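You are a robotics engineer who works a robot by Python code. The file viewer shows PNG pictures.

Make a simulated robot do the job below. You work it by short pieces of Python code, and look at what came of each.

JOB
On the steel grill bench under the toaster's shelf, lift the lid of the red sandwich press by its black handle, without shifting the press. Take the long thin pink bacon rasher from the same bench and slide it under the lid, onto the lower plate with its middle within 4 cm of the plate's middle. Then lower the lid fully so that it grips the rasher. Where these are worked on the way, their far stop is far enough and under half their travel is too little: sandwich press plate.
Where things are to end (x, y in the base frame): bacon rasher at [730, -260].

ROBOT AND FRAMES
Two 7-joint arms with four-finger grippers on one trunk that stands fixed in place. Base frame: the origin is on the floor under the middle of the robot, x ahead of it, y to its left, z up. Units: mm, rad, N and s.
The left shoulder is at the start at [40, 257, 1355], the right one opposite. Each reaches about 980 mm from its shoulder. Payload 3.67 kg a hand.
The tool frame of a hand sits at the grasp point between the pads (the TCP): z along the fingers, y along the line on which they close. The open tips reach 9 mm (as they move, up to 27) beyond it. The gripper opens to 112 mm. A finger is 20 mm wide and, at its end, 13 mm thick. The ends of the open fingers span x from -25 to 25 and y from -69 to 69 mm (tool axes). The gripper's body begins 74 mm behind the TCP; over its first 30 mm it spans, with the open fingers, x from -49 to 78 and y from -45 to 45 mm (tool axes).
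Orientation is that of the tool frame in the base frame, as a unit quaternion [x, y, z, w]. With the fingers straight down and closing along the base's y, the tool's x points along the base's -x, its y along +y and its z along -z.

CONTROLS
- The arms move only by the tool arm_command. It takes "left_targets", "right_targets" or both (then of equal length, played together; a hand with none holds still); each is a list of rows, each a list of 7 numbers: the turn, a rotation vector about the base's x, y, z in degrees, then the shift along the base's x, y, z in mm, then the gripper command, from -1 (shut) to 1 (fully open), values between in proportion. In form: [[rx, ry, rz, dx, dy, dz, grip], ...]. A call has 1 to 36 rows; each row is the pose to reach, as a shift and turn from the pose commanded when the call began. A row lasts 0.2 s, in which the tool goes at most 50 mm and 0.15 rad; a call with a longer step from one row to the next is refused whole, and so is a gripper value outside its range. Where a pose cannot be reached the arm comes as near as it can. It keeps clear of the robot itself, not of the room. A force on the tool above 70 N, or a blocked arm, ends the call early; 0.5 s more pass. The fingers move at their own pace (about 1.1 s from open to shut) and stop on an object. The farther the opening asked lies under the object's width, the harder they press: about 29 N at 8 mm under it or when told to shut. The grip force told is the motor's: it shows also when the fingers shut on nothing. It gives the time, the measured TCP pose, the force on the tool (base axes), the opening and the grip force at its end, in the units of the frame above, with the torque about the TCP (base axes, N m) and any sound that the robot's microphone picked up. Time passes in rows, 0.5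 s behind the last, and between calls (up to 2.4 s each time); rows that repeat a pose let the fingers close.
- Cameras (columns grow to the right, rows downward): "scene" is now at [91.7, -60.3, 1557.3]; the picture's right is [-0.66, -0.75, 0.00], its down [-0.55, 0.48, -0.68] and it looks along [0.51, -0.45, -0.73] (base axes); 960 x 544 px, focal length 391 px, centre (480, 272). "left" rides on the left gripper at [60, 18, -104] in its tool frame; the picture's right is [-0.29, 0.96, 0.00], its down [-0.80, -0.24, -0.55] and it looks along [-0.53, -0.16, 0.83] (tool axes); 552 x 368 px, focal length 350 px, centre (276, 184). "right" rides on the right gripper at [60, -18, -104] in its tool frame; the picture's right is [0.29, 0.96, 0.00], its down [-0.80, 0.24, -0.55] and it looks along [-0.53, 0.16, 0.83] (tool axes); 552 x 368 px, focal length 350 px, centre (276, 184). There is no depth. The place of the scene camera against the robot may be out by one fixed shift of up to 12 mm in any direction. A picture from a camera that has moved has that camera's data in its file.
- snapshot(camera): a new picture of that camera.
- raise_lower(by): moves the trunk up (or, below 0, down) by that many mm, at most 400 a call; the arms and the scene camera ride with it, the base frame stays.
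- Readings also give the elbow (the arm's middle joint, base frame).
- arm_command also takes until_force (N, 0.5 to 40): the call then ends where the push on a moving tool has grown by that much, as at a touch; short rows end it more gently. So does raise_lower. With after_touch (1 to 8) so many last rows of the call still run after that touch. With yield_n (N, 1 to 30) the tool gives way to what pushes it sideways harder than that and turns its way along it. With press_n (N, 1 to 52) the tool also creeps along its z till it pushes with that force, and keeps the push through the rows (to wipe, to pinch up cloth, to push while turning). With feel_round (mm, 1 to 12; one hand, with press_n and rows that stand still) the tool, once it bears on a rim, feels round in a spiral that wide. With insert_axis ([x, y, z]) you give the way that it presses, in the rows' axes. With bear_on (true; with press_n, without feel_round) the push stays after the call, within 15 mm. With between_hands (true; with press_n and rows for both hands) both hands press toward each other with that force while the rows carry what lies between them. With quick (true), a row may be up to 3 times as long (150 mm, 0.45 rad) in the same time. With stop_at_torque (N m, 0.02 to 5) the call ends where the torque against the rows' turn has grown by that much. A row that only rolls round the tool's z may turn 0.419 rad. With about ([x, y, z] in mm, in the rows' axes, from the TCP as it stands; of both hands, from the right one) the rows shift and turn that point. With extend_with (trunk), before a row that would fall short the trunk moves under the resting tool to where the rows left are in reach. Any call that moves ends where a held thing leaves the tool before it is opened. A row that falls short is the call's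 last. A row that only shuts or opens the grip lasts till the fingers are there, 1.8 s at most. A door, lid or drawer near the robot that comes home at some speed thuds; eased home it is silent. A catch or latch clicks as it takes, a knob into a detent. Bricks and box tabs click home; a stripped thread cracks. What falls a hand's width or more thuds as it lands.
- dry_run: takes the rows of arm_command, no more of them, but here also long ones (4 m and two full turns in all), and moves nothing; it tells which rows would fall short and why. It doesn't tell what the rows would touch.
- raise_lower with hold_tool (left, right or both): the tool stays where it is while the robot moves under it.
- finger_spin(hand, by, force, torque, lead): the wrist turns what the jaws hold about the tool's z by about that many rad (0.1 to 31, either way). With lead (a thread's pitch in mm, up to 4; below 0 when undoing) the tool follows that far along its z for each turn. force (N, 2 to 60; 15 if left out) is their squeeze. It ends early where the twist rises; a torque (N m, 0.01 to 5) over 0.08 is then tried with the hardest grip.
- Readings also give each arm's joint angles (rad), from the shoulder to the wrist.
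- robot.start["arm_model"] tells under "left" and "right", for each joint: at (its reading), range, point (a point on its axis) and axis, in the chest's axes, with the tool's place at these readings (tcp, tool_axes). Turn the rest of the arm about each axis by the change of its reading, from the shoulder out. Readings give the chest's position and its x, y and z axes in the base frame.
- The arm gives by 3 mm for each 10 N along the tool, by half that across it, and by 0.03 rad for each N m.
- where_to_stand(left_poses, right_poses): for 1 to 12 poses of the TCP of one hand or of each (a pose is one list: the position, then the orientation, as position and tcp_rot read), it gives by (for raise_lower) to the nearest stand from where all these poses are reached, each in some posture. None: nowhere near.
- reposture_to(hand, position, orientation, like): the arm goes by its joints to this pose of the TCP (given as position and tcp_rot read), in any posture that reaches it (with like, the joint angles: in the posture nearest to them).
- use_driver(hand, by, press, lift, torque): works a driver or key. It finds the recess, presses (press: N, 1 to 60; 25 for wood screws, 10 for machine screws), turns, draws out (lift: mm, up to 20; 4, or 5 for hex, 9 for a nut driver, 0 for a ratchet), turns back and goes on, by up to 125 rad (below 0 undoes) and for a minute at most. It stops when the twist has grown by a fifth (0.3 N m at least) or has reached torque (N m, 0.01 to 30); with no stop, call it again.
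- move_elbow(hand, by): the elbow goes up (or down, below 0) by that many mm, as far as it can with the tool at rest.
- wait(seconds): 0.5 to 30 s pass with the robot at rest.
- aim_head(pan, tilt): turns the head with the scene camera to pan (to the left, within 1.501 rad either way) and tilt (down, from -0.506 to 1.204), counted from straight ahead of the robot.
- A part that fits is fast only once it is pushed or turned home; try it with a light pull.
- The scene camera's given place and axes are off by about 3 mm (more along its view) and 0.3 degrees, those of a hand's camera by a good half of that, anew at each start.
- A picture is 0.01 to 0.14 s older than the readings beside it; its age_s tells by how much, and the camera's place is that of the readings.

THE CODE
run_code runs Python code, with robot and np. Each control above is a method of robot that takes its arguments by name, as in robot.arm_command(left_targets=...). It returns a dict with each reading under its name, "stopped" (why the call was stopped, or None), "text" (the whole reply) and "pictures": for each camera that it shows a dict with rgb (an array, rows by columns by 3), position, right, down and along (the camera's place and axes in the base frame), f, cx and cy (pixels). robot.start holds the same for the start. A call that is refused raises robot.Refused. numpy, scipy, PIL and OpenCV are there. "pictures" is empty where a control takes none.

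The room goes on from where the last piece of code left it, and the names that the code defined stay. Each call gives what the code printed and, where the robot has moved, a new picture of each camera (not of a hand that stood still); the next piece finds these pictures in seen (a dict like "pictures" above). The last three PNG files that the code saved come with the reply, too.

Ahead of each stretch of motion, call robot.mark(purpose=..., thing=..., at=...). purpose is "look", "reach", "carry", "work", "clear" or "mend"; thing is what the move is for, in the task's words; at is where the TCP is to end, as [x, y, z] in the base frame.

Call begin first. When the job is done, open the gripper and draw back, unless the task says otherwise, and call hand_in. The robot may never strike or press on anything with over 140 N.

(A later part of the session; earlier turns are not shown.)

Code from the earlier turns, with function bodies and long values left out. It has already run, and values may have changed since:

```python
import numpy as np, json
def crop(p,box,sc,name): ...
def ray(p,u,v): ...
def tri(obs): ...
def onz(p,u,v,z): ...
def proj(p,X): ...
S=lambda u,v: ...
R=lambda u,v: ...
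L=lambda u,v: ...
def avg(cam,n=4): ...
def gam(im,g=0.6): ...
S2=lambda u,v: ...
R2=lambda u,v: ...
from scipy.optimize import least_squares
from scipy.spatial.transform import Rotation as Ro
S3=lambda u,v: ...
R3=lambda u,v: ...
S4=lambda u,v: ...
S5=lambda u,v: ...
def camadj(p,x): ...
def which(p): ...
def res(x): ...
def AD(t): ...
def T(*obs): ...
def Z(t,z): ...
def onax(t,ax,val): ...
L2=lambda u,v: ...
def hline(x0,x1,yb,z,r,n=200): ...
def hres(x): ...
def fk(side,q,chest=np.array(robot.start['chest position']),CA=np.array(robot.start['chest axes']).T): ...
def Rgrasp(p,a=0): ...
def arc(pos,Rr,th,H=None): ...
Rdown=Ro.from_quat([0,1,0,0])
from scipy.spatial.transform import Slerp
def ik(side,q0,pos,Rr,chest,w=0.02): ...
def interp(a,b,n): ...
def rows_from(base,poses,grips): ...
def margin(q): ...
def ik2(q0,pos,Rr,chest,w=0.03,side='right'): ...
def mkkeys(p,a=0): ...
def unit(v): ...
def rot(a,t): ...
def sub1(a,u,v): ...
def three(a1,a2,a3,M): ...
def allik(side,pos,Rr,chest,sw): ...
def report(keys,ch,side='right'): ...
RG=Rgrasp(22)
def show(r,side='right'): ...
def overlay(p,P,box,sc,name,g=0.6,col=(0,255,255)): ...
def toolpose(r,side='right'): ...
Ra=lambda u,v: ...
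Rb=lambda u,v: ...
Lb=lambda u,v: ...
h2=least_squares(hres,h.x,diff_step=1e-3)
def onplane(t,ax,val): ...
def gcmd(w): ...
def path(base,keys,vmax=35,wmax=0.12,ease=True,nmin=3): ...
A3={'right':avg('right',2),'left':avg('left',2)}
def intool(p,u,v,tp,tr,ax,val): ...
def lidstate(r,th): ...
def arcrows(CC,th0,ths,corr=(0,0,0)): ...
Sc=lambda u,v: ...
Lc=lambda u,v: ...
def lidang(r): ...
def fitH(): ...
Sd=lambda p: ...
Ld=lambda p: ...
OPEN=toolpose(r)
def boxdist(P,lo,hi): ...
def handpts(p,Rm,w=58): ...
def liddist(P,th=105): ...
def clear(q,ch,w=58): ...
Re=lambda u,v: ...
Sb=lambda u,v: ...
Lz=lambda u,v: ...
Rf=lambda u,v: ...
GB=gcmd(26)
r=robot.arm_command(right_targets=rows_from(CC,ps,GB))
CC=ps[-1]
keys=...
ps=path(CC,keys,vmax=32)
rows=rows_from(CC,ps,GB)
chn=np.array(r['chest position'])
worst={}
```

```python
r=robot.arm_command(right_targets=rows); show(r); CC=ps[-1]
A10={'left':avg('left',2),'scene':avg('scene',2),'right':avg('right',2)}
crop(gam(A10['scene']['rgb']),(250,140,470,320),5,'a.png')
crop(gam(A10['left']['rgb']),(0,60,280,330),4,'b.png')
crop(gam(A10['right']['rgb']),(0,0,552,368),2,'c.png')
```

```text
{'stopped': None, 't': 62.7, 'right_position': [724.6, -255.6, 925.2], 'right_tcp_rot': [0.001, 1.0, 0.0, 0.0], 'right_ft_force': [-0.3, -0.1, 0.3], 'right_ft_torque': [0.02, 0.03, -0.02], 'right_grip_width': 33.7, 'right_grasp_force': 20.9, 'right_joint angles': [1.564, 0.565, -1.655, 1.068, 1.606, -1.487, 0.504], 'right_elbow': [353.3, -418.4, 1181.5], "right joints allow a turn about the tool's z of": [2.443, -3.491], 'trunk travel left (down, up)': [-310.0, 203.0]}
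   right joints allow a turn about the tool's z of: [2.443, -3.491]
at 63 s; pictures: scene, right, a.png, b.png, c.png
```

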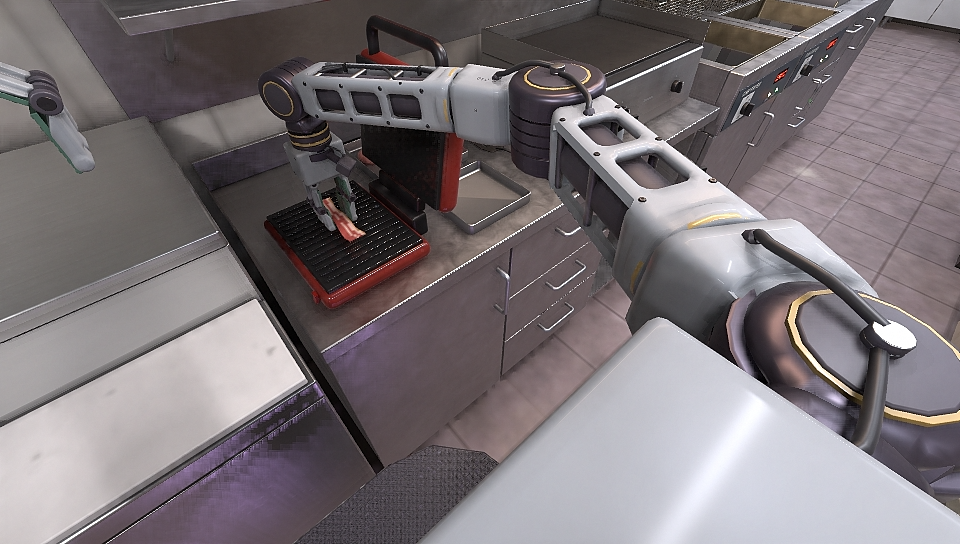

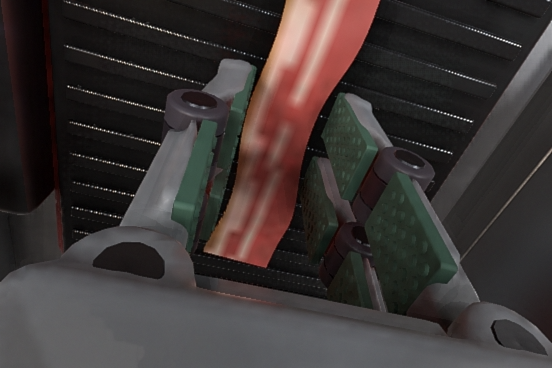

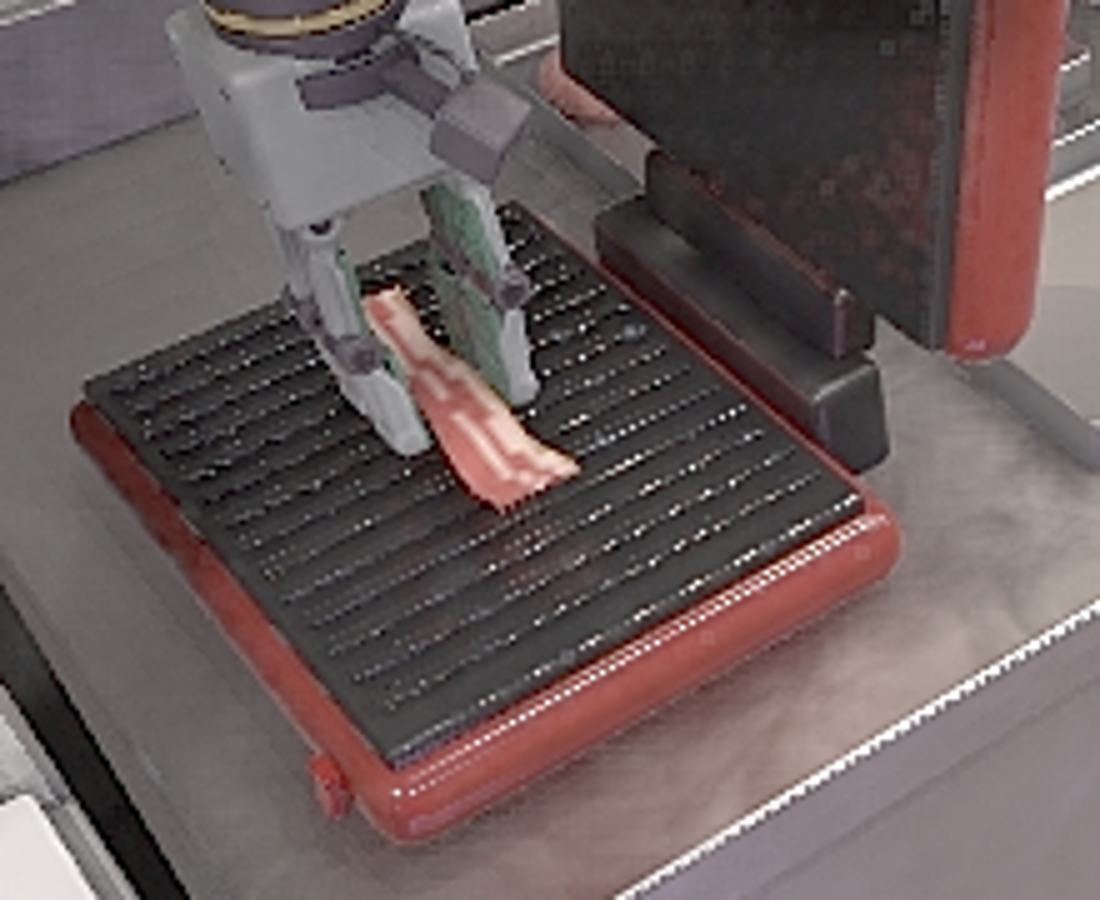

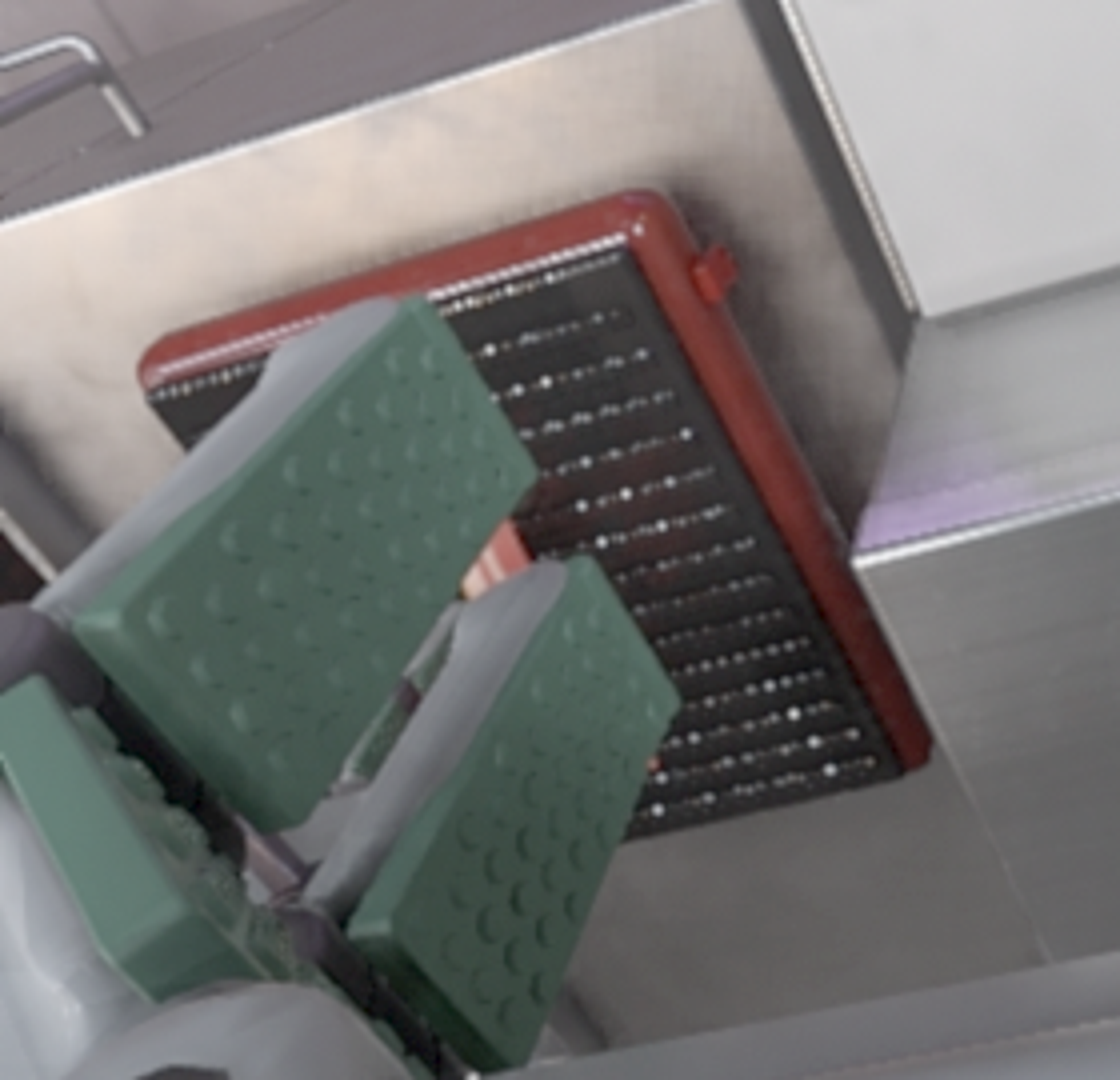

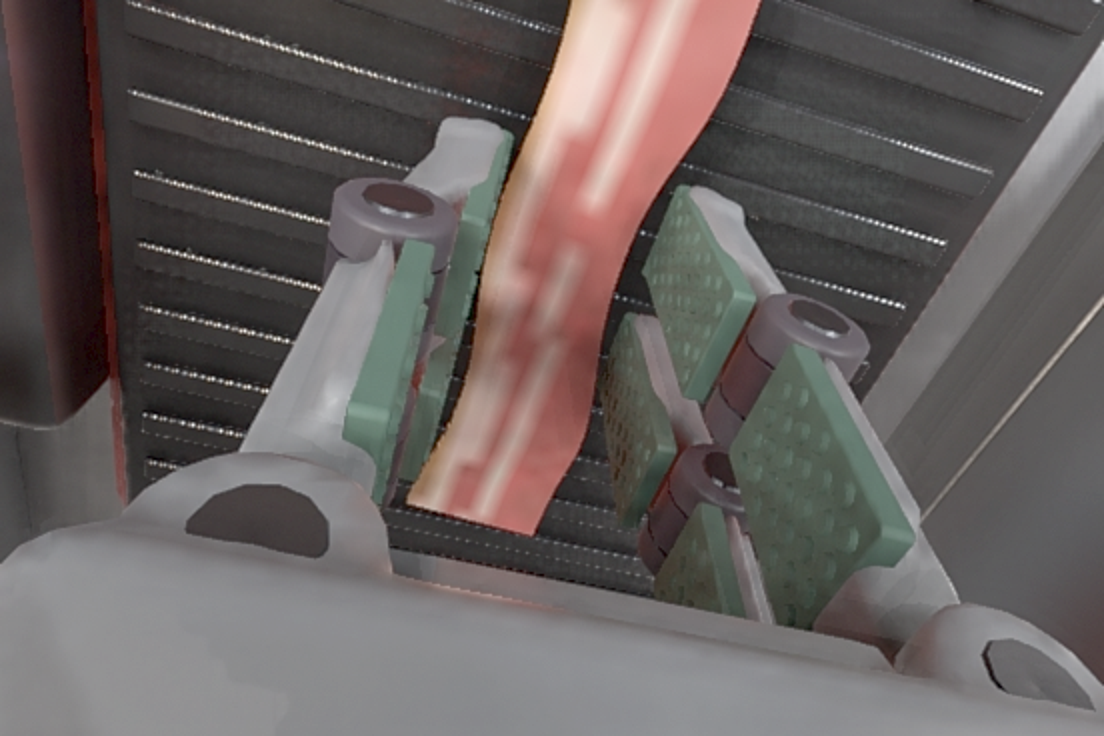

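```python
rows=[[0,0,0,2.5*min(1,k/2),-1*min(1,k/2),-d,GB] for k,d in enumerate((5,10,15,18.5,21.5,24,26.5,29,31.5,34,36.5),1)]
r=robot.arm_command(right_targets=rows,until_force=2.5); show(r)
crop(gam(robot.snapshot(camera='scene')['pictures']['scene']['rgb']),(270,170,410,280),8,'a.png')
```

```text
{'stopped': "stopped in row 7 (right hand): the force on the tool changed by as much as was asked; the commanded pose now lies on the row's line, as far along as the tool got", 't': 64.5, 'right_position': [727.4, -259.1, 904.4], 'right_tcp_rot': [0.001, 1.0, 0.0, 0.0], 'right_ft_force': [-0.2, -0.6, 0.2], 'right_ft_torque': [0.02, -0.03, 0.05], 'right_grip_width': 33.7, 'right_grasp_force': 20.9, 'right_joint angles': [1.532, 0.557, -1.653, 1.044, 1.592, -1.461, 0.49], 'right_elbow': [352.5, -415.3, 1172.5], "right joints allow a turn about the tool's z of": [2.443, -3.316], 'trunk travel left (down, up)': [-309.0, 205.0]}
   right joints allow a turn about the tool's z of: [2.443, -3.316]
   stopped in row 7 (right hand): the force on the tool changed by as much as was asked; the commanded pose now lies on the row's line, as far along as the tool got
at 65 s; pictures: scene, right, a.png
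```

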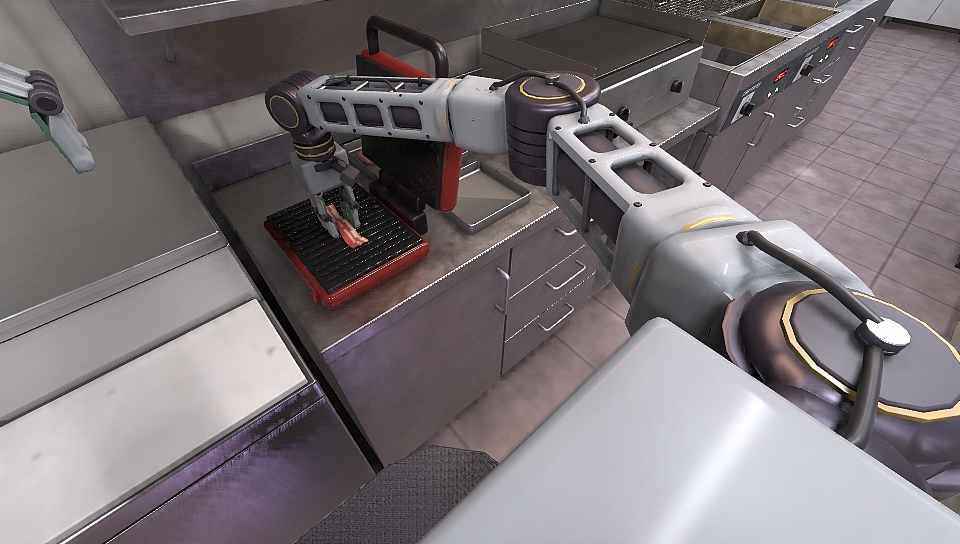

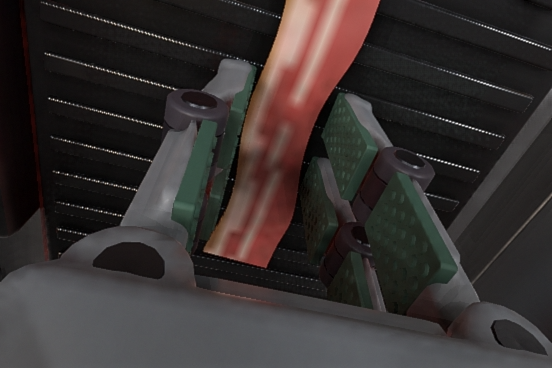

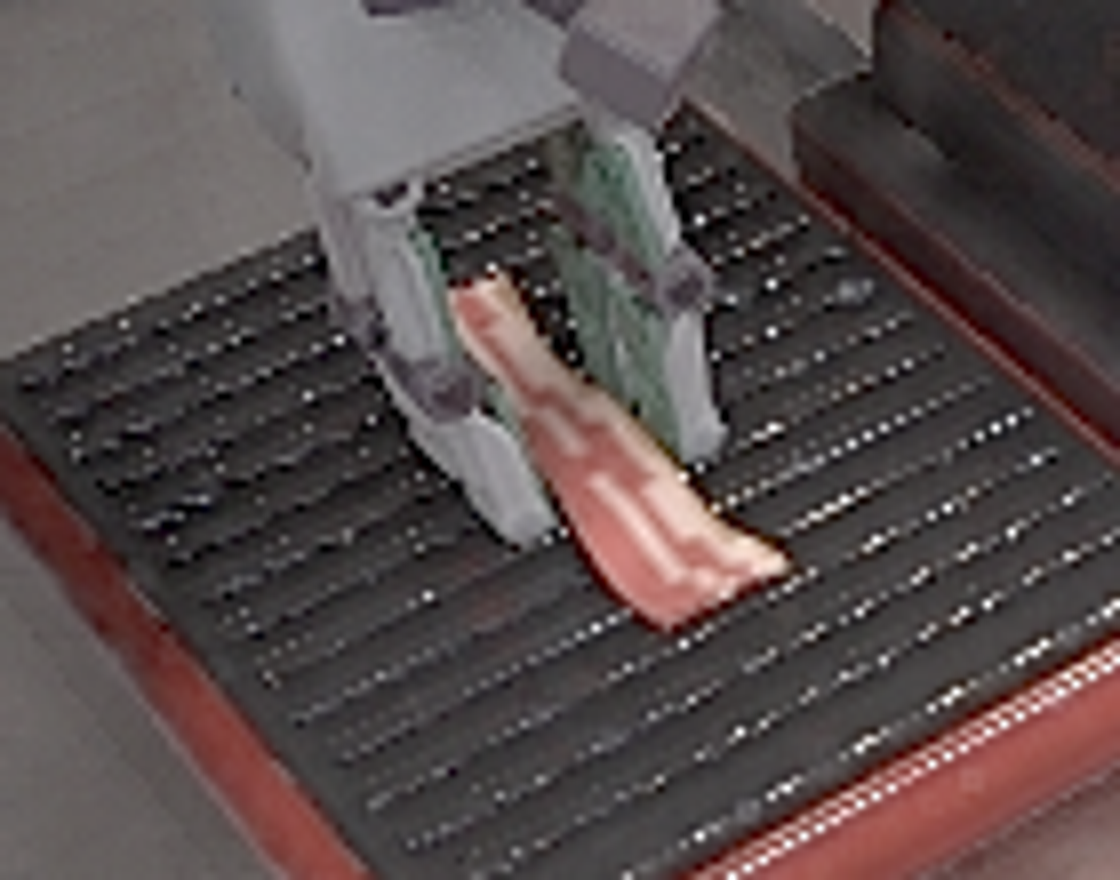

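```python
chn=np.array(r['chest position']); qn=np.array(r['right_joint angles'])
HG=np.array([0,-385,897.])
GO=arc(np.array([619,-108.,912.5]),RG,105,HG); print('open grasp',GO[0],'held before',OPEN[0])
def nat(p,Rr,sw): 
    c=[x for x in allik('right',p,Rr,chn,[sw]) if x[1][1]<np.pi/2 and x[1][5]<0]; return c[0] if c else None
for sw in(115,130,145):
    print('swivel',sw)
    for th in(105,80,55,30,0):
        p_,r_=arc(*GO,th-105,HG); c=nat(p_,r_,sw); print('  ',th,c[1].round(2),round(c[2],2),fk('right',c[1],chn)[2][3].round())
pre=(GO[0]-GO[1].apply([0,0,125]),GO[1])
for mid,pit in(([520,-270,975],-30),([500,-290,1000],-45),([480,-300,1020],-55)):
    Rm=Ro.from_euler('y',pit,degrees=True)*Rdown; qa=nat(np.array(mid,float),Rm,92)[1]; qb=nat(*pre,130)[1]
    Q=[qa+(qb-qa)*t for t in np.linspace(0,1,21)]; Pp=np.array([fk('right',q,chn)[0] for q in Q]); cl=[clear(q,chn) for q in Q]
    print(mid,qa.round(2),qb.round(2),Pp.min(0).round(),Pp.max(0).round(),{k:round(min(c[k] for c in cl)) for k in cl[0]})
```

```text
open grasp [ 619.         -471.6647258  1160.54975868] held before [ 616.9 -467.3 1163.5]
swivel 115
   105 [-0.32  1.12  0.48  1.94  2.17 -0.28 -0.68] 0.57 [  24. -578. 1047.]
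   80 [-0.06  1.17  0.23  2.16  1.06 -0.43  0.07] 0.35 [  64. -581. 1056.]
   55 [ 0.42  1.11 -0.34  2.28  0.55 -0.76  0.15] 0.24 [ 136. -565. 1049.]
   30 [ 0.7   0.94 -0.85  2.25  0.17 -1.05  0.02] 0.26 [ 204. -524. 1029.]
   0 [ 0.76  0.74 -1.22  2.06 -0.19 -1.24 -0.2 ] 0.46 [ 242. -470.  995.]
swivel 130
   105 [-0.13  0.91  0.44  1.94  1.79 -0.47 -0.46] 0.57 [  44. -542.  984.]
   80 [ 0.05  0.93  0.23  2.16  1.09 -0.62 -0.13] 0.35 [  83. -541.  987.]
   55 [ 0.3   0.87 -0.16  2.28  0.58 -0.88 -0.11] 0.24 [ 141. -519.  978.]
   30 [ 0.46  0.75 -0.58  2.25  0.16 -1.09 -0.23] 0.26 [ 185. -481.  960.]
   0 [ 0.49  0.63 -0.94  2.06 -0.27 -1.19 -0.41] 0.46 [ 199. -441.  935.]
swivel 145
   105 [ 0.02  0.71  0.47  1.94  1.59 -0.67 -0.41] 0.57 [  75. -495.  933.]
   80 [ 0.14  0.7   0.27  2.16  1.06 -0.81 -0.29] 0.35 [ 109. -487.  932.]
   55 [ 0.27  0.62 -0.06  2.28  0.58 -1.01 -0.34] 0.24 [ 148. -457.  921.]
   30 [ 0.31  0.53 -0.41  2.25  0.13 -1.12 -0.48] 0.26 [ 165. -422.  904.]
   0 [ 0.29  0.47 -0.72  2.06 -0.34 -1.13 -0.63] 0.46 [ 156. -395.  887.]
[520, -270, 975] [ 1.37  1.31 -1.42  2.3   1.05 -1.29  1.05] [-0.52  0.75  0.87  2.1   2.06 -0.62 -0.67] [ 503. -517.  975.] [ 558. -144. 1149.] {'lid': 4, 'bench': 100, 'base': 93, 'shelf': 220, 'grill': 374}
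[500, -290, 1000] [ 0.83  1.49 -0.93  2.49  0.76 -1.15  1.14] [-0.52  0.75  0.87  2.1   2.06 -0.62 -0.67] [ 500. -517. 1000.] [ 549. -200. 1149.] {'lid': 10, 'bench': 125, 'base': 114, 'shelf': 231, 'grill': 374}
Traceback (most recent call last):
  File "code47", line 13, in <module>
    Rm=Ro.from_euler('y',pit,degrees=True)*Rdown; qa=nat(np.array(mid,float),Rm,92)[1]; qb=nat(*pre,130)[1]
                                                     ~~~~~~~~~~~~~~~~~~~~~~~~~~~~~~^^^
TypeError: 'NoneType' object is not subscriptable
at 65 s; pictures: none, as the robot has not moved
```

```python
for back in(125,150):
  pre=(GO[0]-GO[1].apply([0,0,back]),GO[1])
  for mid,pit in(([470,-400,975],-20),([470,-470,990],-25),([470,-520,1010],-35),([480,-540,1050],-50)):
    Rm=Ro.from_euler('y',pit,degrees=True)*Rdown
    for swa in(85,97):
        a=nat(np.array(mid,float),Rm,swa); b=nat(*pre,130)
        if a is None or b is None: print(mid,'none'); continue
        qa,qb=a[1],b[1]
        Q=[qa+(qb-qa)*t for t in np.linspace(0,1,21)]; Pp=np.array([fk('right',q,chn)[0] for q in Q]); cl=[clear(q,chn) for q in Q]
        print(back,mid,swa,qa.round(2),Pp.min(0).round(),Pp.max(0).round(),{k:round(min(c[k] for c in cl)) for k in ('lid','bench')})
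```

```text
125 [470, -400, 975] 85 [ 3.79  1.47  2.45  2.26  1.39 -1.21  0.67] [-397. -541.  727.] [ 503. -400. 1615.] {'lid': 60, 'bench': 112}
125 [470, -400, 975] 97 [-0.47  1.44  0.49  2.26  1.29 -1.38  0.63] [ 470. -517.  975.] [ 519. -374. 1149.] {'lid': 14, 'bench': 119}
125 [470, -470, 990] 85 [-1.96  1.35  1.92  2.21  1.43 -1.1   0.48] [ 465. -535.  990.] [ 503. -470. 1149.] {'lid': 60, 'bench': 135}
125 [470, -470, 990] 97 [-1.07  1.34  1.13  2.21  1.33 -1.28  0.44] [ 470. -517.  990.] [ 503. -467. 1149.] {'lid': 42, 'bench': 135}
125 [470, -520, 1010] 85 [-1.81  1.21  1.77  2.2   1.43 -0.91  0.34] [ 463. -550. 1010.] [ 503. -517. 1149.] {'lid': 60, 'bench': 148}
125 [470, -520, 1010] 97 [-1.26  1.2   1.33  2.2   1.34 -1.09  0.3 ] [ 470. -520. 1010.] [ 503. -512. 1149.] {'lid': 60, 'bench': 148}
125 [480, -540, 1050] 85 [-1.76  1.1   1.72  2.23  1.39 -0.65  0.31] [ 465. -567. 1050.] [ 503. -517. 1149.] {'lid': 60, 'bench': 178}
125 [480, -540, 1050] 97 [-1.33  1.1   1.4   2.23  1.32 -0.82  0.26] [ 478. -542. 1050.] [ 503. -517. 1149.] {'lid': 60, 'bench': 178}
150 [470, -400, 975] 85 [ 3.79  1.47  2.45  2.26  1.39 -1.21  0.67] [-388. -545.  731.] [ 480. -400. 1600.] {'lid': 79, 'bench': 113}
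150 [470, -400, 975] 97 [-0.47  1.44  0.49  2.26  1.29 -1.38  0.63] [ 470. -526.  975.] [ 505. -373. 1146.] {'lid': 27, 'bench': 120}
150 [470, -470, 990] 85 [-1.96  1.35  1.92  2.21  1.43 -1.1   0.48] [ 455. -538.  990.] [ 480. -470. 1146.] {'lid': 78, 'bench': 135}
150 [470, -470, 990] 97 [-1.07  1.34  1.13  2.21  1.33 -1.28  0.44] [ 470. -526.  990.] [ 485. -468. 1146.] {'lid': 57, 'bench': 135}
150 [470, -520, 1010] 85 [-1.81  1.21  1.77  2.2   1.43 -0.91  0.34] [ 454. -552. 1010.] [ 480. -520. 1146.] {'lid': 78, 'bench': 148}
150 [470, -520, 1010] 97 [-1.26  1.2   1.33  2.2   1.34 -1.09  0.3 ] [ 469. -526. 1010.] [ 480. -516. 1146.] {'lid': 78, 'bench': 148}
150 [480, -540, 1050] 85 [-1.76  1.1   1.72  2.23  1.39 -0.65  0.31] [ 456. -570. 1050.] [ 480. -526. 1146.] {'lid': 70, 'bench': 178}
150 [480, -540, 1050] 97 [-1.33  1.1   1.4   2.23  1.32 -0.82  0.26] [ 471. -543. 1050.] [ 480. -526. 1146.] {'lid': 70, 'bench': 178}
at 65 s; pictures: none, as the robot has not moved
```

```python
CC=(toolpose(r)[0],Rdown); c0=CC[0]
ps=[(c0+[0,0,0.5],Rdown),(c0+[0,0,1],Rdown),(c0+[0,0,4],Rdown)]
up=(c0+[0,0,4],Rdown)
ps+=path(up,[(c0+[-12,0,36],Rdown),(np.array([630,-260,962.]),Ro.from_euler('y',-8,degrees=True)*Rdown),(np.array([505,-275,975.]),Ro.from_euler('y',-18,degrees=True)*Rdown)],vmax=32)
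robot.mark(purpose='clear',thing='bacon rasher',at=[505,-275,975])
rows=rows_from(CC,ps,gcmd(58)); d=robot.dry_run(right_targets=rows)['text'][:300]; print(len(rows),d)
if d.startswith('every'):
    r=robot.arm_command(right_targets=rows); show(r); CC=ps[-1]
    A11={'scene':avg('scene',3),'left':avg('left',2)}
    crop(gam(A11['scene']['rgb']),(250,170,470,320),6,'a.png')
    qn=np.array(r['right_joint angles']); chn=np.array(r['chest position'])
    for back in(125,150):
      pre=(GO[0]-GO[1].apply([0,0,back]),GO[1])
      for f in(.5,.7,1.):
        p_=np.array([[455,-430,1040],[455,-480,1085],pre[0]][[.5,.7,1.].index(f)],float); r_=Slerp([0,1],Ro.concatenate([CC[1],pre[1]]))(f*f if f<1 else 1)
        b=nat(p_,r_,130)
        if b is None: print('none'); continue
        Q=[qn+(b[1]-qn)*t for t in np.linspace(0,1,21)]; Pp=np.array([fk('right',q,chn)[0] for q in Q]); cl=[clear(q,chn) for q in Q]
        print(back,p_.round(),b[1].round(2),round(b[2],2),Pp.min(0).round(),Pp.max(0).round(),{k:round(min(c[k] for c in cl)) for k in ('lid','bench','base')})
```

```text
13 every row is in reach
{'stopped': None, 't': 67.8, 'right_position': [504.5, -271.3, 976.9], 'right_tcp_rot': [0.001, 0.987, 0.002, 0.158], 'right_ft_force': [-0.4, -0.1, 0.2], 'right_ft_torque': [-0.04, 0.0, 0.0], 'right_grip_width': 58.0, 'right_grasp_force': 0.2, 'right_joint angles': [1.635, 1.264, -1.632, 2.231, 1.318, -1.379, 1.0], 'right_elbow': [174.3, -581.0, 1192.7], "right joints allow a turn about the tool's z of": [1.92, -4.014], 'trunk travel left (down, up)': [-309.0, 205.0]}
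   right joints allow a turn about the tool's z of: [1.92, -4.014]
125 [ 455. -430. 1040.] [-0.28  0.9   0.66  2.36  1.16 -1.57  0.31] 0.15 [ 455. -430.  979.] [ 505. -204. 1052.] {'lid': 57, 'bench': 115, 'base': 99}
125 [ 455. -480. 1085.] [-0.52  0.82  0.97  2.31  1.39 -1.23  0.07] 0.2 [ 455. -480.  979.] [ 520. -172. 1089.] {'lid': 38, 'bench': 115, 'base': 99}
125 [ 503. -517. 1148.] [-0.52  0.75  0.87  2.1   2.05 -0.61 -0.65] 0.41 [ 500. -517.  979.] [ 555. -119. 1149.] {'lid': 3, 'bench': 114, 'base': 99}
150 [ 455. -430. 1040.] [-0.28  0.9   0.66  2.36  1.16 -1.57  0.31] 0.15 [ 455. -430.  979.] [ 505. -204. 1052.] {'lid': 57, 'bench': 115, 'base': 99}
150 [ 455. -480. 1085.] [-0.52  0.82  0.97  2.31  1.39 -1.23  0.07] 0.2 [ 455. -480.  979.] [ 520. -172. 1089.] {'lid': 38, 'bench': 115, 'base': 99}
150 [ 480. -526. 1146.] [-0.57  0.71  0.94  2.12  2.1  -0.65 -0.69] 0.39 [ 480. -526.  979.] [ 543. -112. 1148.] {'lid': 20, 'bench': 115, 'base': 99}
at 68 s; pictures: scene, right, a.png
```

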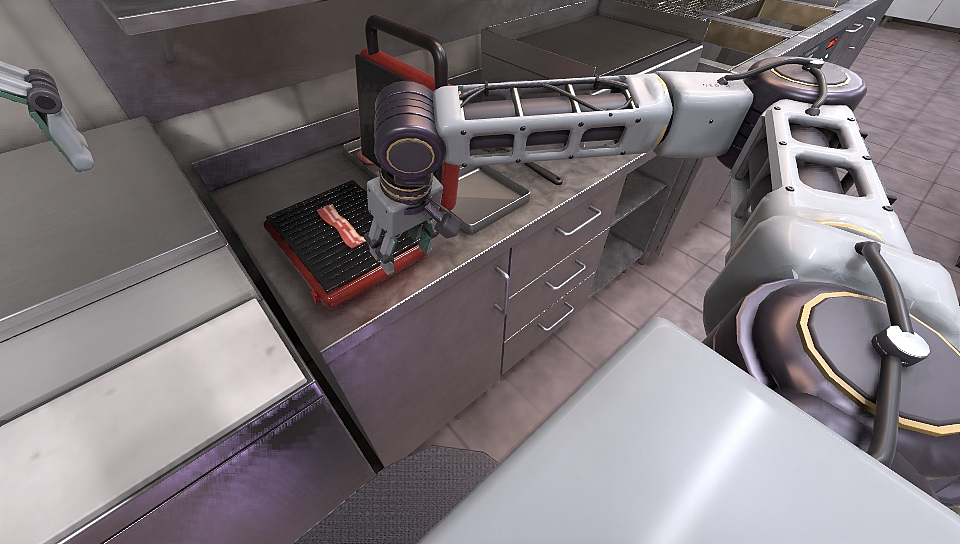

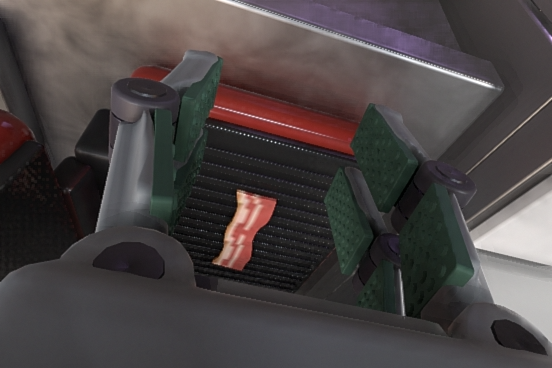

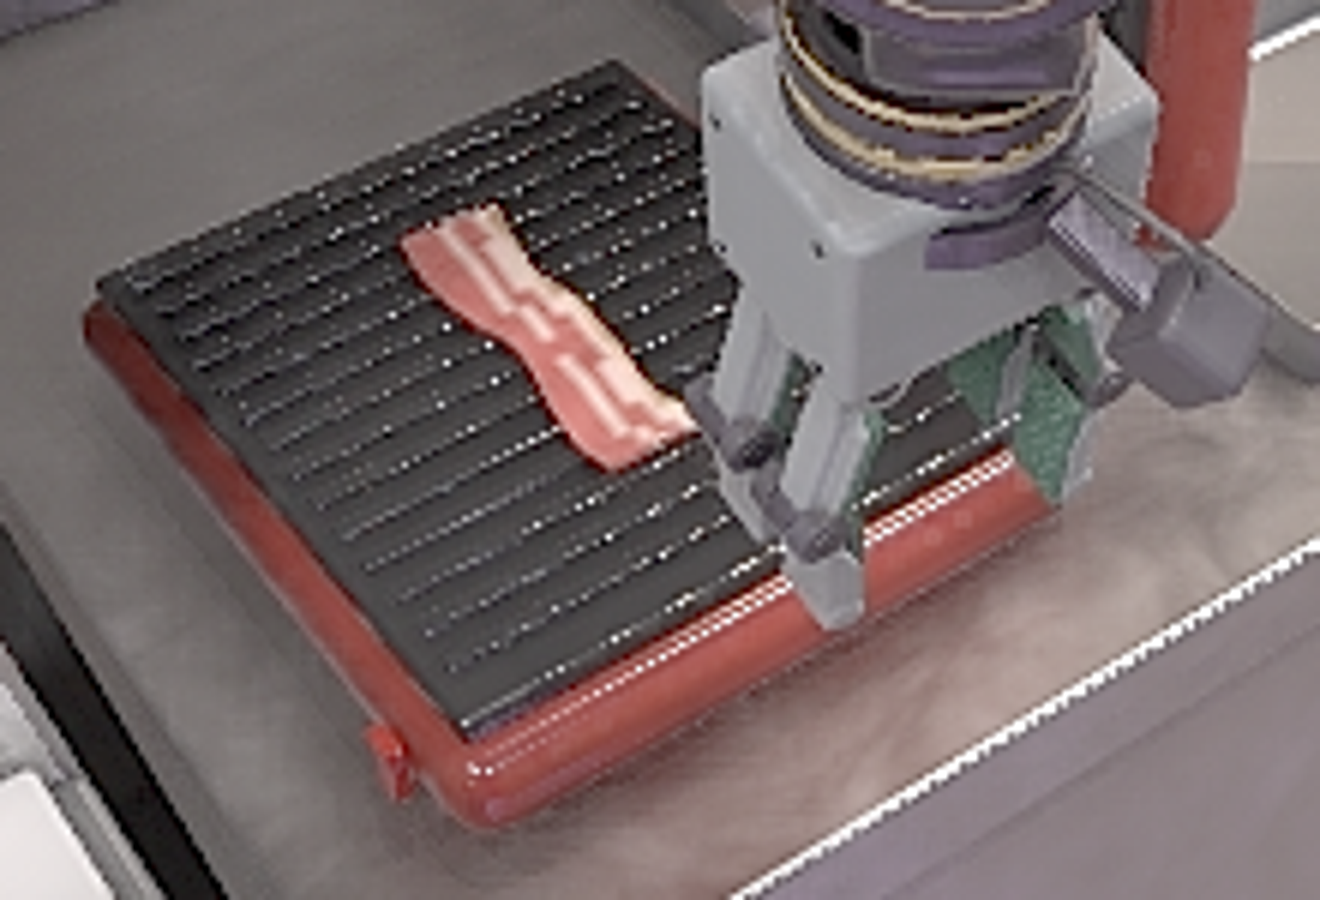

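```python
Rg=lambda u,v:(seen['right'],u,v)
c=np.array([onz(*Rg(*uv),880) for uv in((237,190),(277,199),(213,264),(242,271))]); print('rasher',c.mean(0))
robot.mark(purpose='reach',thing='black handle of the sandwich press',at=[float(v) for v in GO[0].round()])
r=robot.move_elbow(hand='right',by=-170); show(r)
CC=(toolpose(r)[0],CC[1])
GO=(np.array([618.5,-469.5,1163.5]),GO[1]); pre=(GO[0]-GO[1].apply([0,0,85]),GO[1])
sl=Slerp([0,1],Ro.concatenate([CC[1],pre[1]]))
ps=path(CC,[(np.array([488,-400,1030.]),sl(.28)),(np.array([492,-490,1110.]),sl(.72)),pre],vmax=35,wmax=0.11)
rows=rows_from(CC,ps,gcmd(58)); print(len(rows),robot.dry_run(right_targets=rows)['text'][:300])
print([round(liddist(handpts(p_,r_.as_matrix())).min()) for p_,r_ in ps])
print(robot.dry_run(right_targets=rows_from(CC,ps[3::3]+[pre,GO]+[arc(*GO,-a,HG) for a in(15,30,45,60,75,90,106)],0.))['text'][:300])
```

```text
rasher [ 724.475 -256.825  880.   ]
{'stopped': None, 't': 71.0, 'right_position': [504.9, -270.9, 976.9], 'right_tcp_rot': [0.002, 0.988, 0.003, 0.156], 'right_ft_force': [0.7, -0.4, -0.4], 'right_ft_torque': [0.0, -0.01, -0.02], 'right_grip_width': 58.0, 'right_grasp_force': 0.0, 'right_joint angles': [0.599, 0.988, -0.494, 2.229, 1.033, -1.785, 0.829], 'right_elbow': [178.8, -542.2, 1033.3], 'trunk travel left (down, up)': [-309.0, 205.0]}
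16 every row is in reach
[74, 61, 54, 55, 56, 55, 54, 53, 55, 57, 58, 57, 56, 40, 30, 27]
every row is in reach
at 71 s; pictures: scene
```

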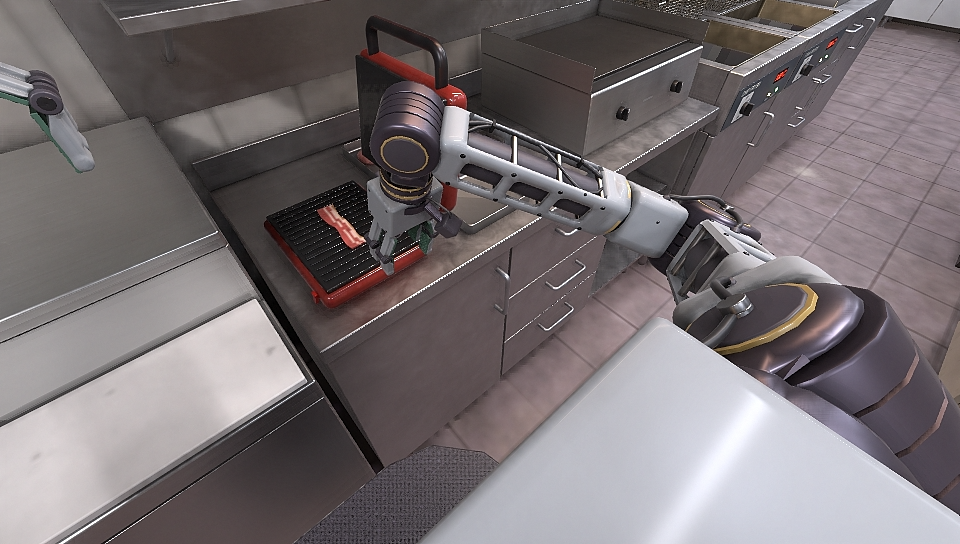

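```python
r=robot.arm_command(right_targets=rows); show(r); CC=ps[-1]; print(CC[0])
A12={'right':avg('right',3),'scene':avg('scene',2)}
HL=hline(*h2.x[:5])[::4]; HLo=Ro.from_euler('x',105,degrees=True).apply(HL-HG)+HG
overlay(A12['right'],HLo,(150,0,450,220),4,'a.png')
```

```text
{'stopped': None, 't': 75.9, 'right_position': [537.6, -504.4, 1153.5], 'right_tcp_rot': [-0.043, 0.671, 0.225, 0.705], 'right_ft_force': [-0.2, 1.0, -0.1], 'right_ft_torque': [-0.01, 0.01, 0.0], 'right_grip_width': 58.0, 'right_grasp_force': 0.1, 'right_joint angles': [-0.117, 0.552, 0.74, 2.077, 1.649, -0.867, -0.464], 'right_elbow': [30.7, -458.6, 901.1], "right joints allow a turn about the tool's z of": [4.189, -2.443], 'trunk travel left (down, up)': [-309.0, 205.0]}
   right joints allow a turn about the tool's z of: [4.189, -2.443]
[ 539.68937236 -500.25658558 1155.25879773]
at 76 s; pictures: scene, right, a.png
```

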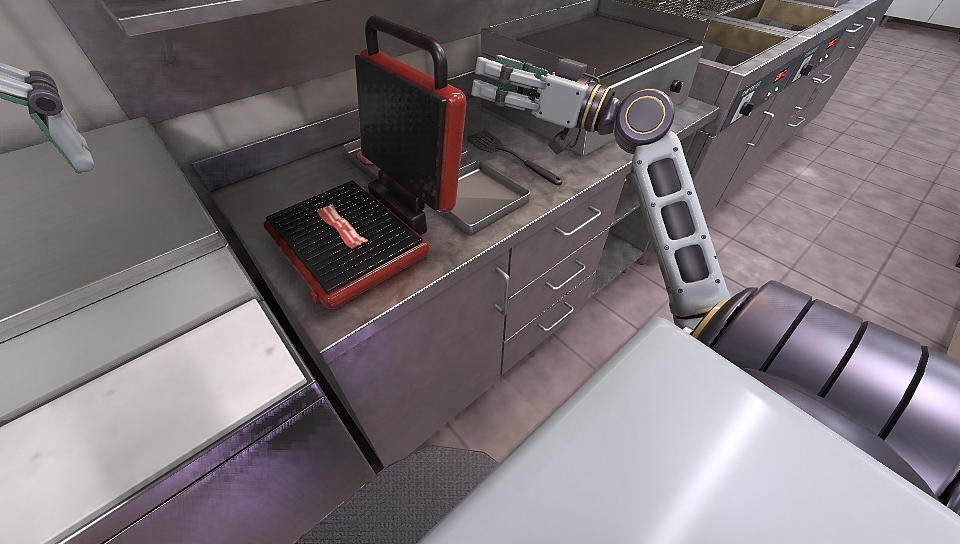

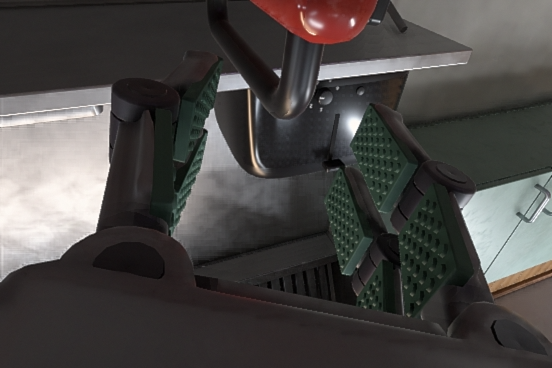

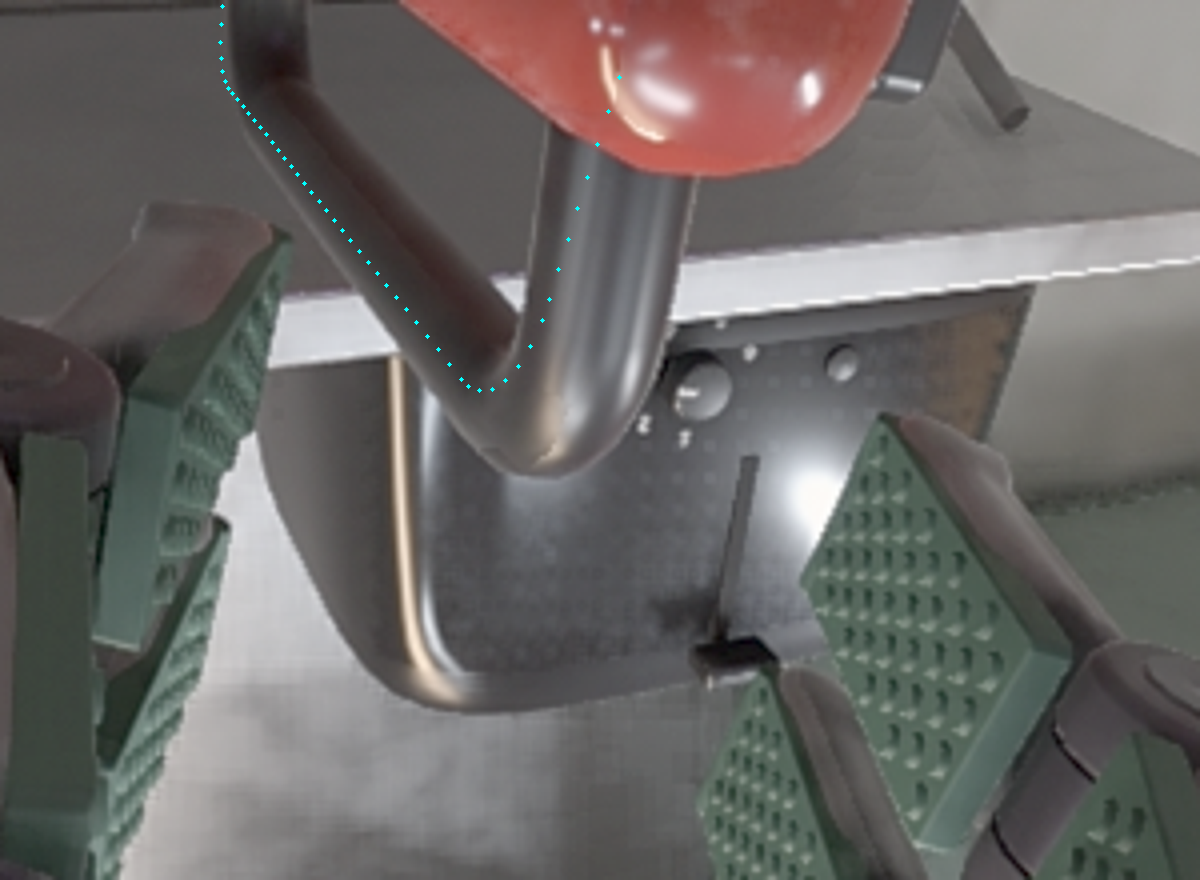

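```python
Rh=lambda u,v:(A12['right'],150+u/4,v/4)
e3=[Rh(229,20),Rh(232,80),Rh(300,218),Rh(380,335),Rh(460,438),Rh(540,478),Rh(620,440),Rh(660,370),Rh(682,270),Rh(698,180),Rh(310,20),Rh(312,80),Rh(400,178),Rh(480,272),Rh(526,290),Rh(537,200),Rh(546,125)]
RR3=[ray(*t) for t in e3]; HL0=hline(*h2.x[:5]); Hc=np.array([625,-108,906.3])
def placeH(x,th=104): return Ro.from_euler('x',th,degrees=True).apply(HL0-Hc)+x[:3]
def f3(x):
    P=placeH(x); return np.r_[[np.linalg.norm(np.cross(P-o_,d),axis=1).min()-10.3 for o_,d in RR3],(x[0]-625)/3]
o3=least_squares(f3,arc(Hc,Rdown,105,HG)[0],diff_step=1e-4); print(o3.x.round(1),o3.fun.std().round(2))
d=o3.x[1:]-HG[1:]; d0=Hc[1:]-HG[1:]; print('radius',np.linalg.norm(d),np.linalg.norm(d0),'angle',np.degrees(np.arctan2(d[1],d[0])-np.arctan2(d0[1],d0[0])))
Q=Ro.from_euler('x',104,degrees=True)
GO2=(o3.x+Q.apply(np.array([619,-107.2,911.5])-Hc),Q*RG); print(GO2[0])
overlay(A12['right'],placeH(o3.x)[::4],(150,0,450,220),4,'a.png')
```

```text
[ 631.9 -454.8 1168.9] 1.86
radius 280.768726338755 277.1560751634357 angle 102.48159713862783
[ 625.90581099 -460.08488943 1168.46058944]
at 76 s; pictures: a.png
```

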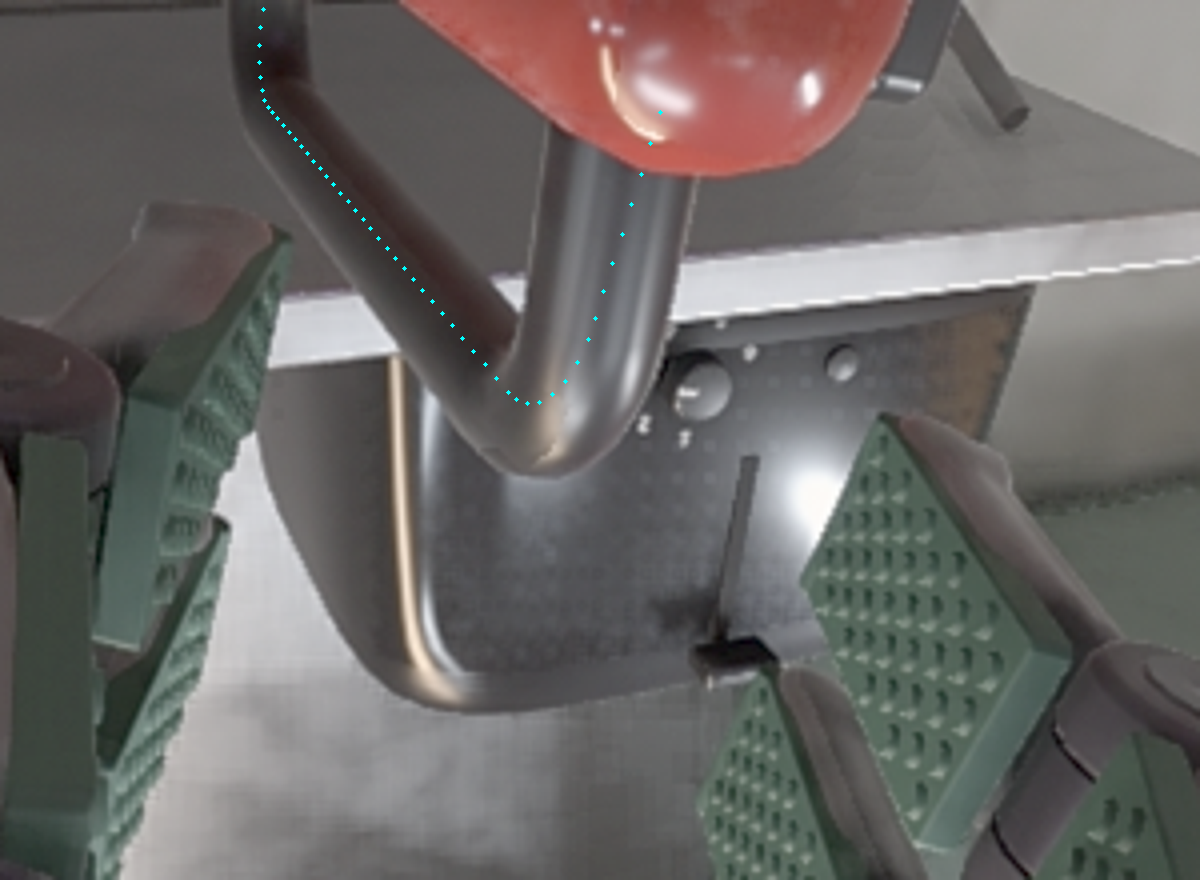

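```python
GO2=(np.array([618.5,-464.3,1164.8]),Q*RG); z2=GO2[1].apply([0,0,1])
CC=toolpose(r)
ps=path(CC,[(GO2[0]-62*z2,GO2[1]),GO2],vmax=17)
rows=rows_from(CC,ps,gcmd(50)); r=robot.arm_command(right_targets=rows); show(r); CC=ps[-1]
A13={'right':avg('right',2)}
im=np.hstack([gam(A3['right']['rgb'])[0:260,140:440],gam(A13['right']['rgb'])[0:260,140:440]]); crop(im,(0,0,600,260),3,'a.png')
```

```text
{'stopped': None, 't': 78.0, 'right_position': [620.6, -461.0, 1164.0], 'right_tcp_rot': [-0.049, 0.671, 0.22, 0.706], 'right_ft_force': [-0.2, 0.2, -0.6], 'right_ft_torque': [0.01, -0.03, 0.0], 'right_grip_width': 50.1, 'right_grasp_force': 0.2, 'right_joint angles': [0.059, 0.653, 0.469, 1.977, 1.499, -0.716, -0.372], 'right_elbow': [83.6, -480.1, 921.7], "right joints allow a turn about the tool's z of": [4.014, -2.618], 'trunk travel left (down, up)': [-309.0, 205.0]}
   right joints allow a turn about the tool's z of: [4.014, -2.618]
at 78 s; pictures: scene, right, a.png
```

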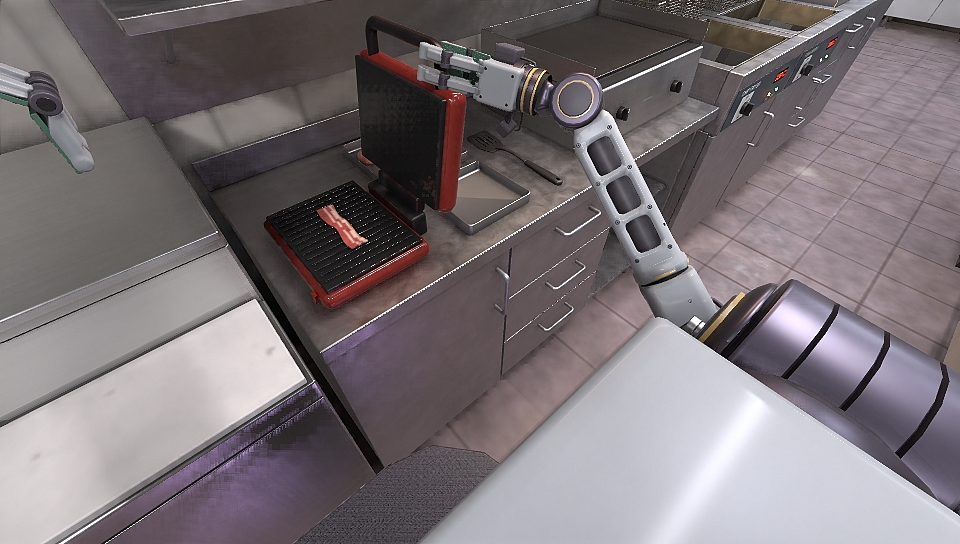

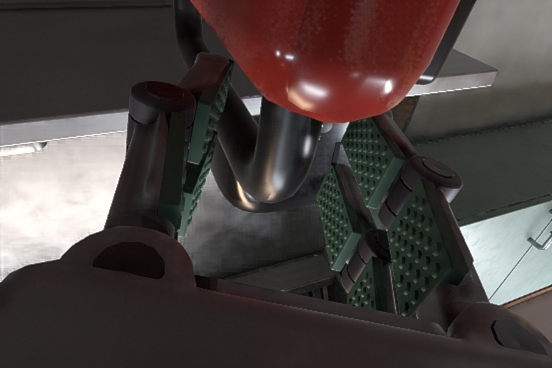

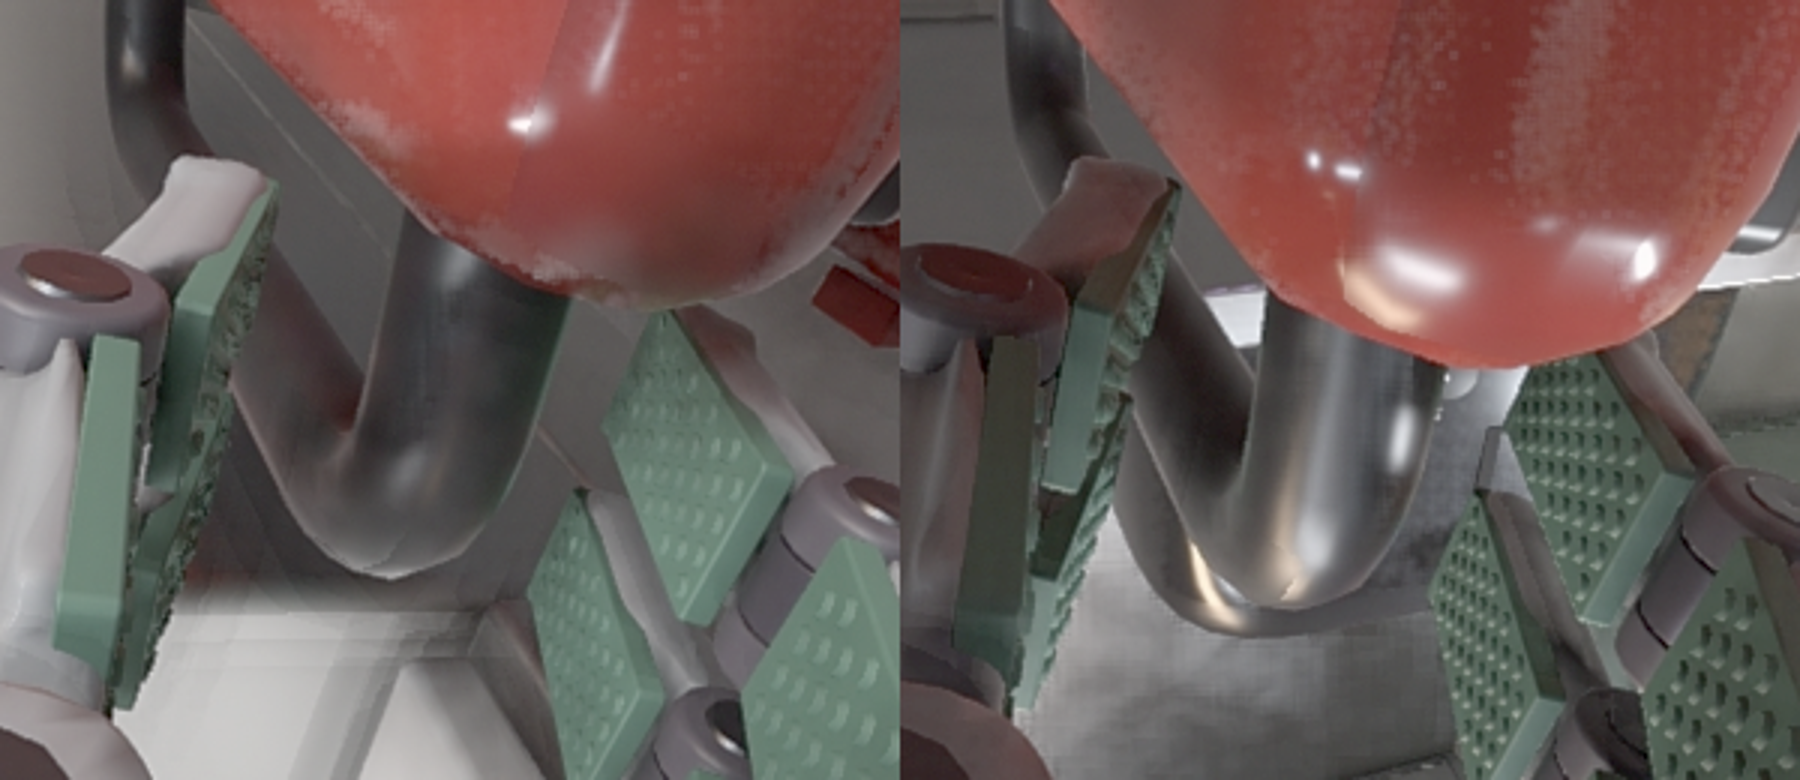

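```python
rad=Q.apply([0,1,0]); GR=gcmd(21)
p_=CC[0]+2*rad-1.5*z2
ps=[(p_,CC[1])]*3
r=robot.arm_command(right_targets=rows_from(CC,ps,GR)); show(r); CC=ps[-1]; lidstate(r,lidang(r)); print(CC[0])
```

```text
{'stopped': None, 't': 79.7, 'right_position': [619.9, -461.7, 1165.3], 'right_tcp_rot': [-0.045, 0.673, 0.216, 0.706], 'right_ft_force': [-1.5, 0.1, -4.6], 'right_mean force': [0.15, -0.45, -0.23], 'right_ft_torque': [0.04, 0.08, -0.22], 'right_grip_width': 25.3, 'right_grasp_force': 16.6, 'right_joint angles': [0.056, 0.658, 0.471, 1.988, 1.478, -0.714, -0.346], 'right_elbow': [86.8, -482.9, 920.4], "right joints allow a turn about the tool's z of": [4.014, -2.618], 'trunk travel left (down, up)': [-309.0, 205.0]}
   right joints allow a turn about the tool's z of: [4.014, -2.618]
theta 103.58319376084958 F lid frame (x, radial, tang) [-1.5 -4.5  1. ] torque [ 0.04 -0.23 -0.03] turn [104.   -0.6  -0.6] pos [ 619.9 -461.7 1165.3] w 25.3 None
[ 617.10922422 -465.32906256 1166.60465315]
at 80 s; pictures: scene, right
```

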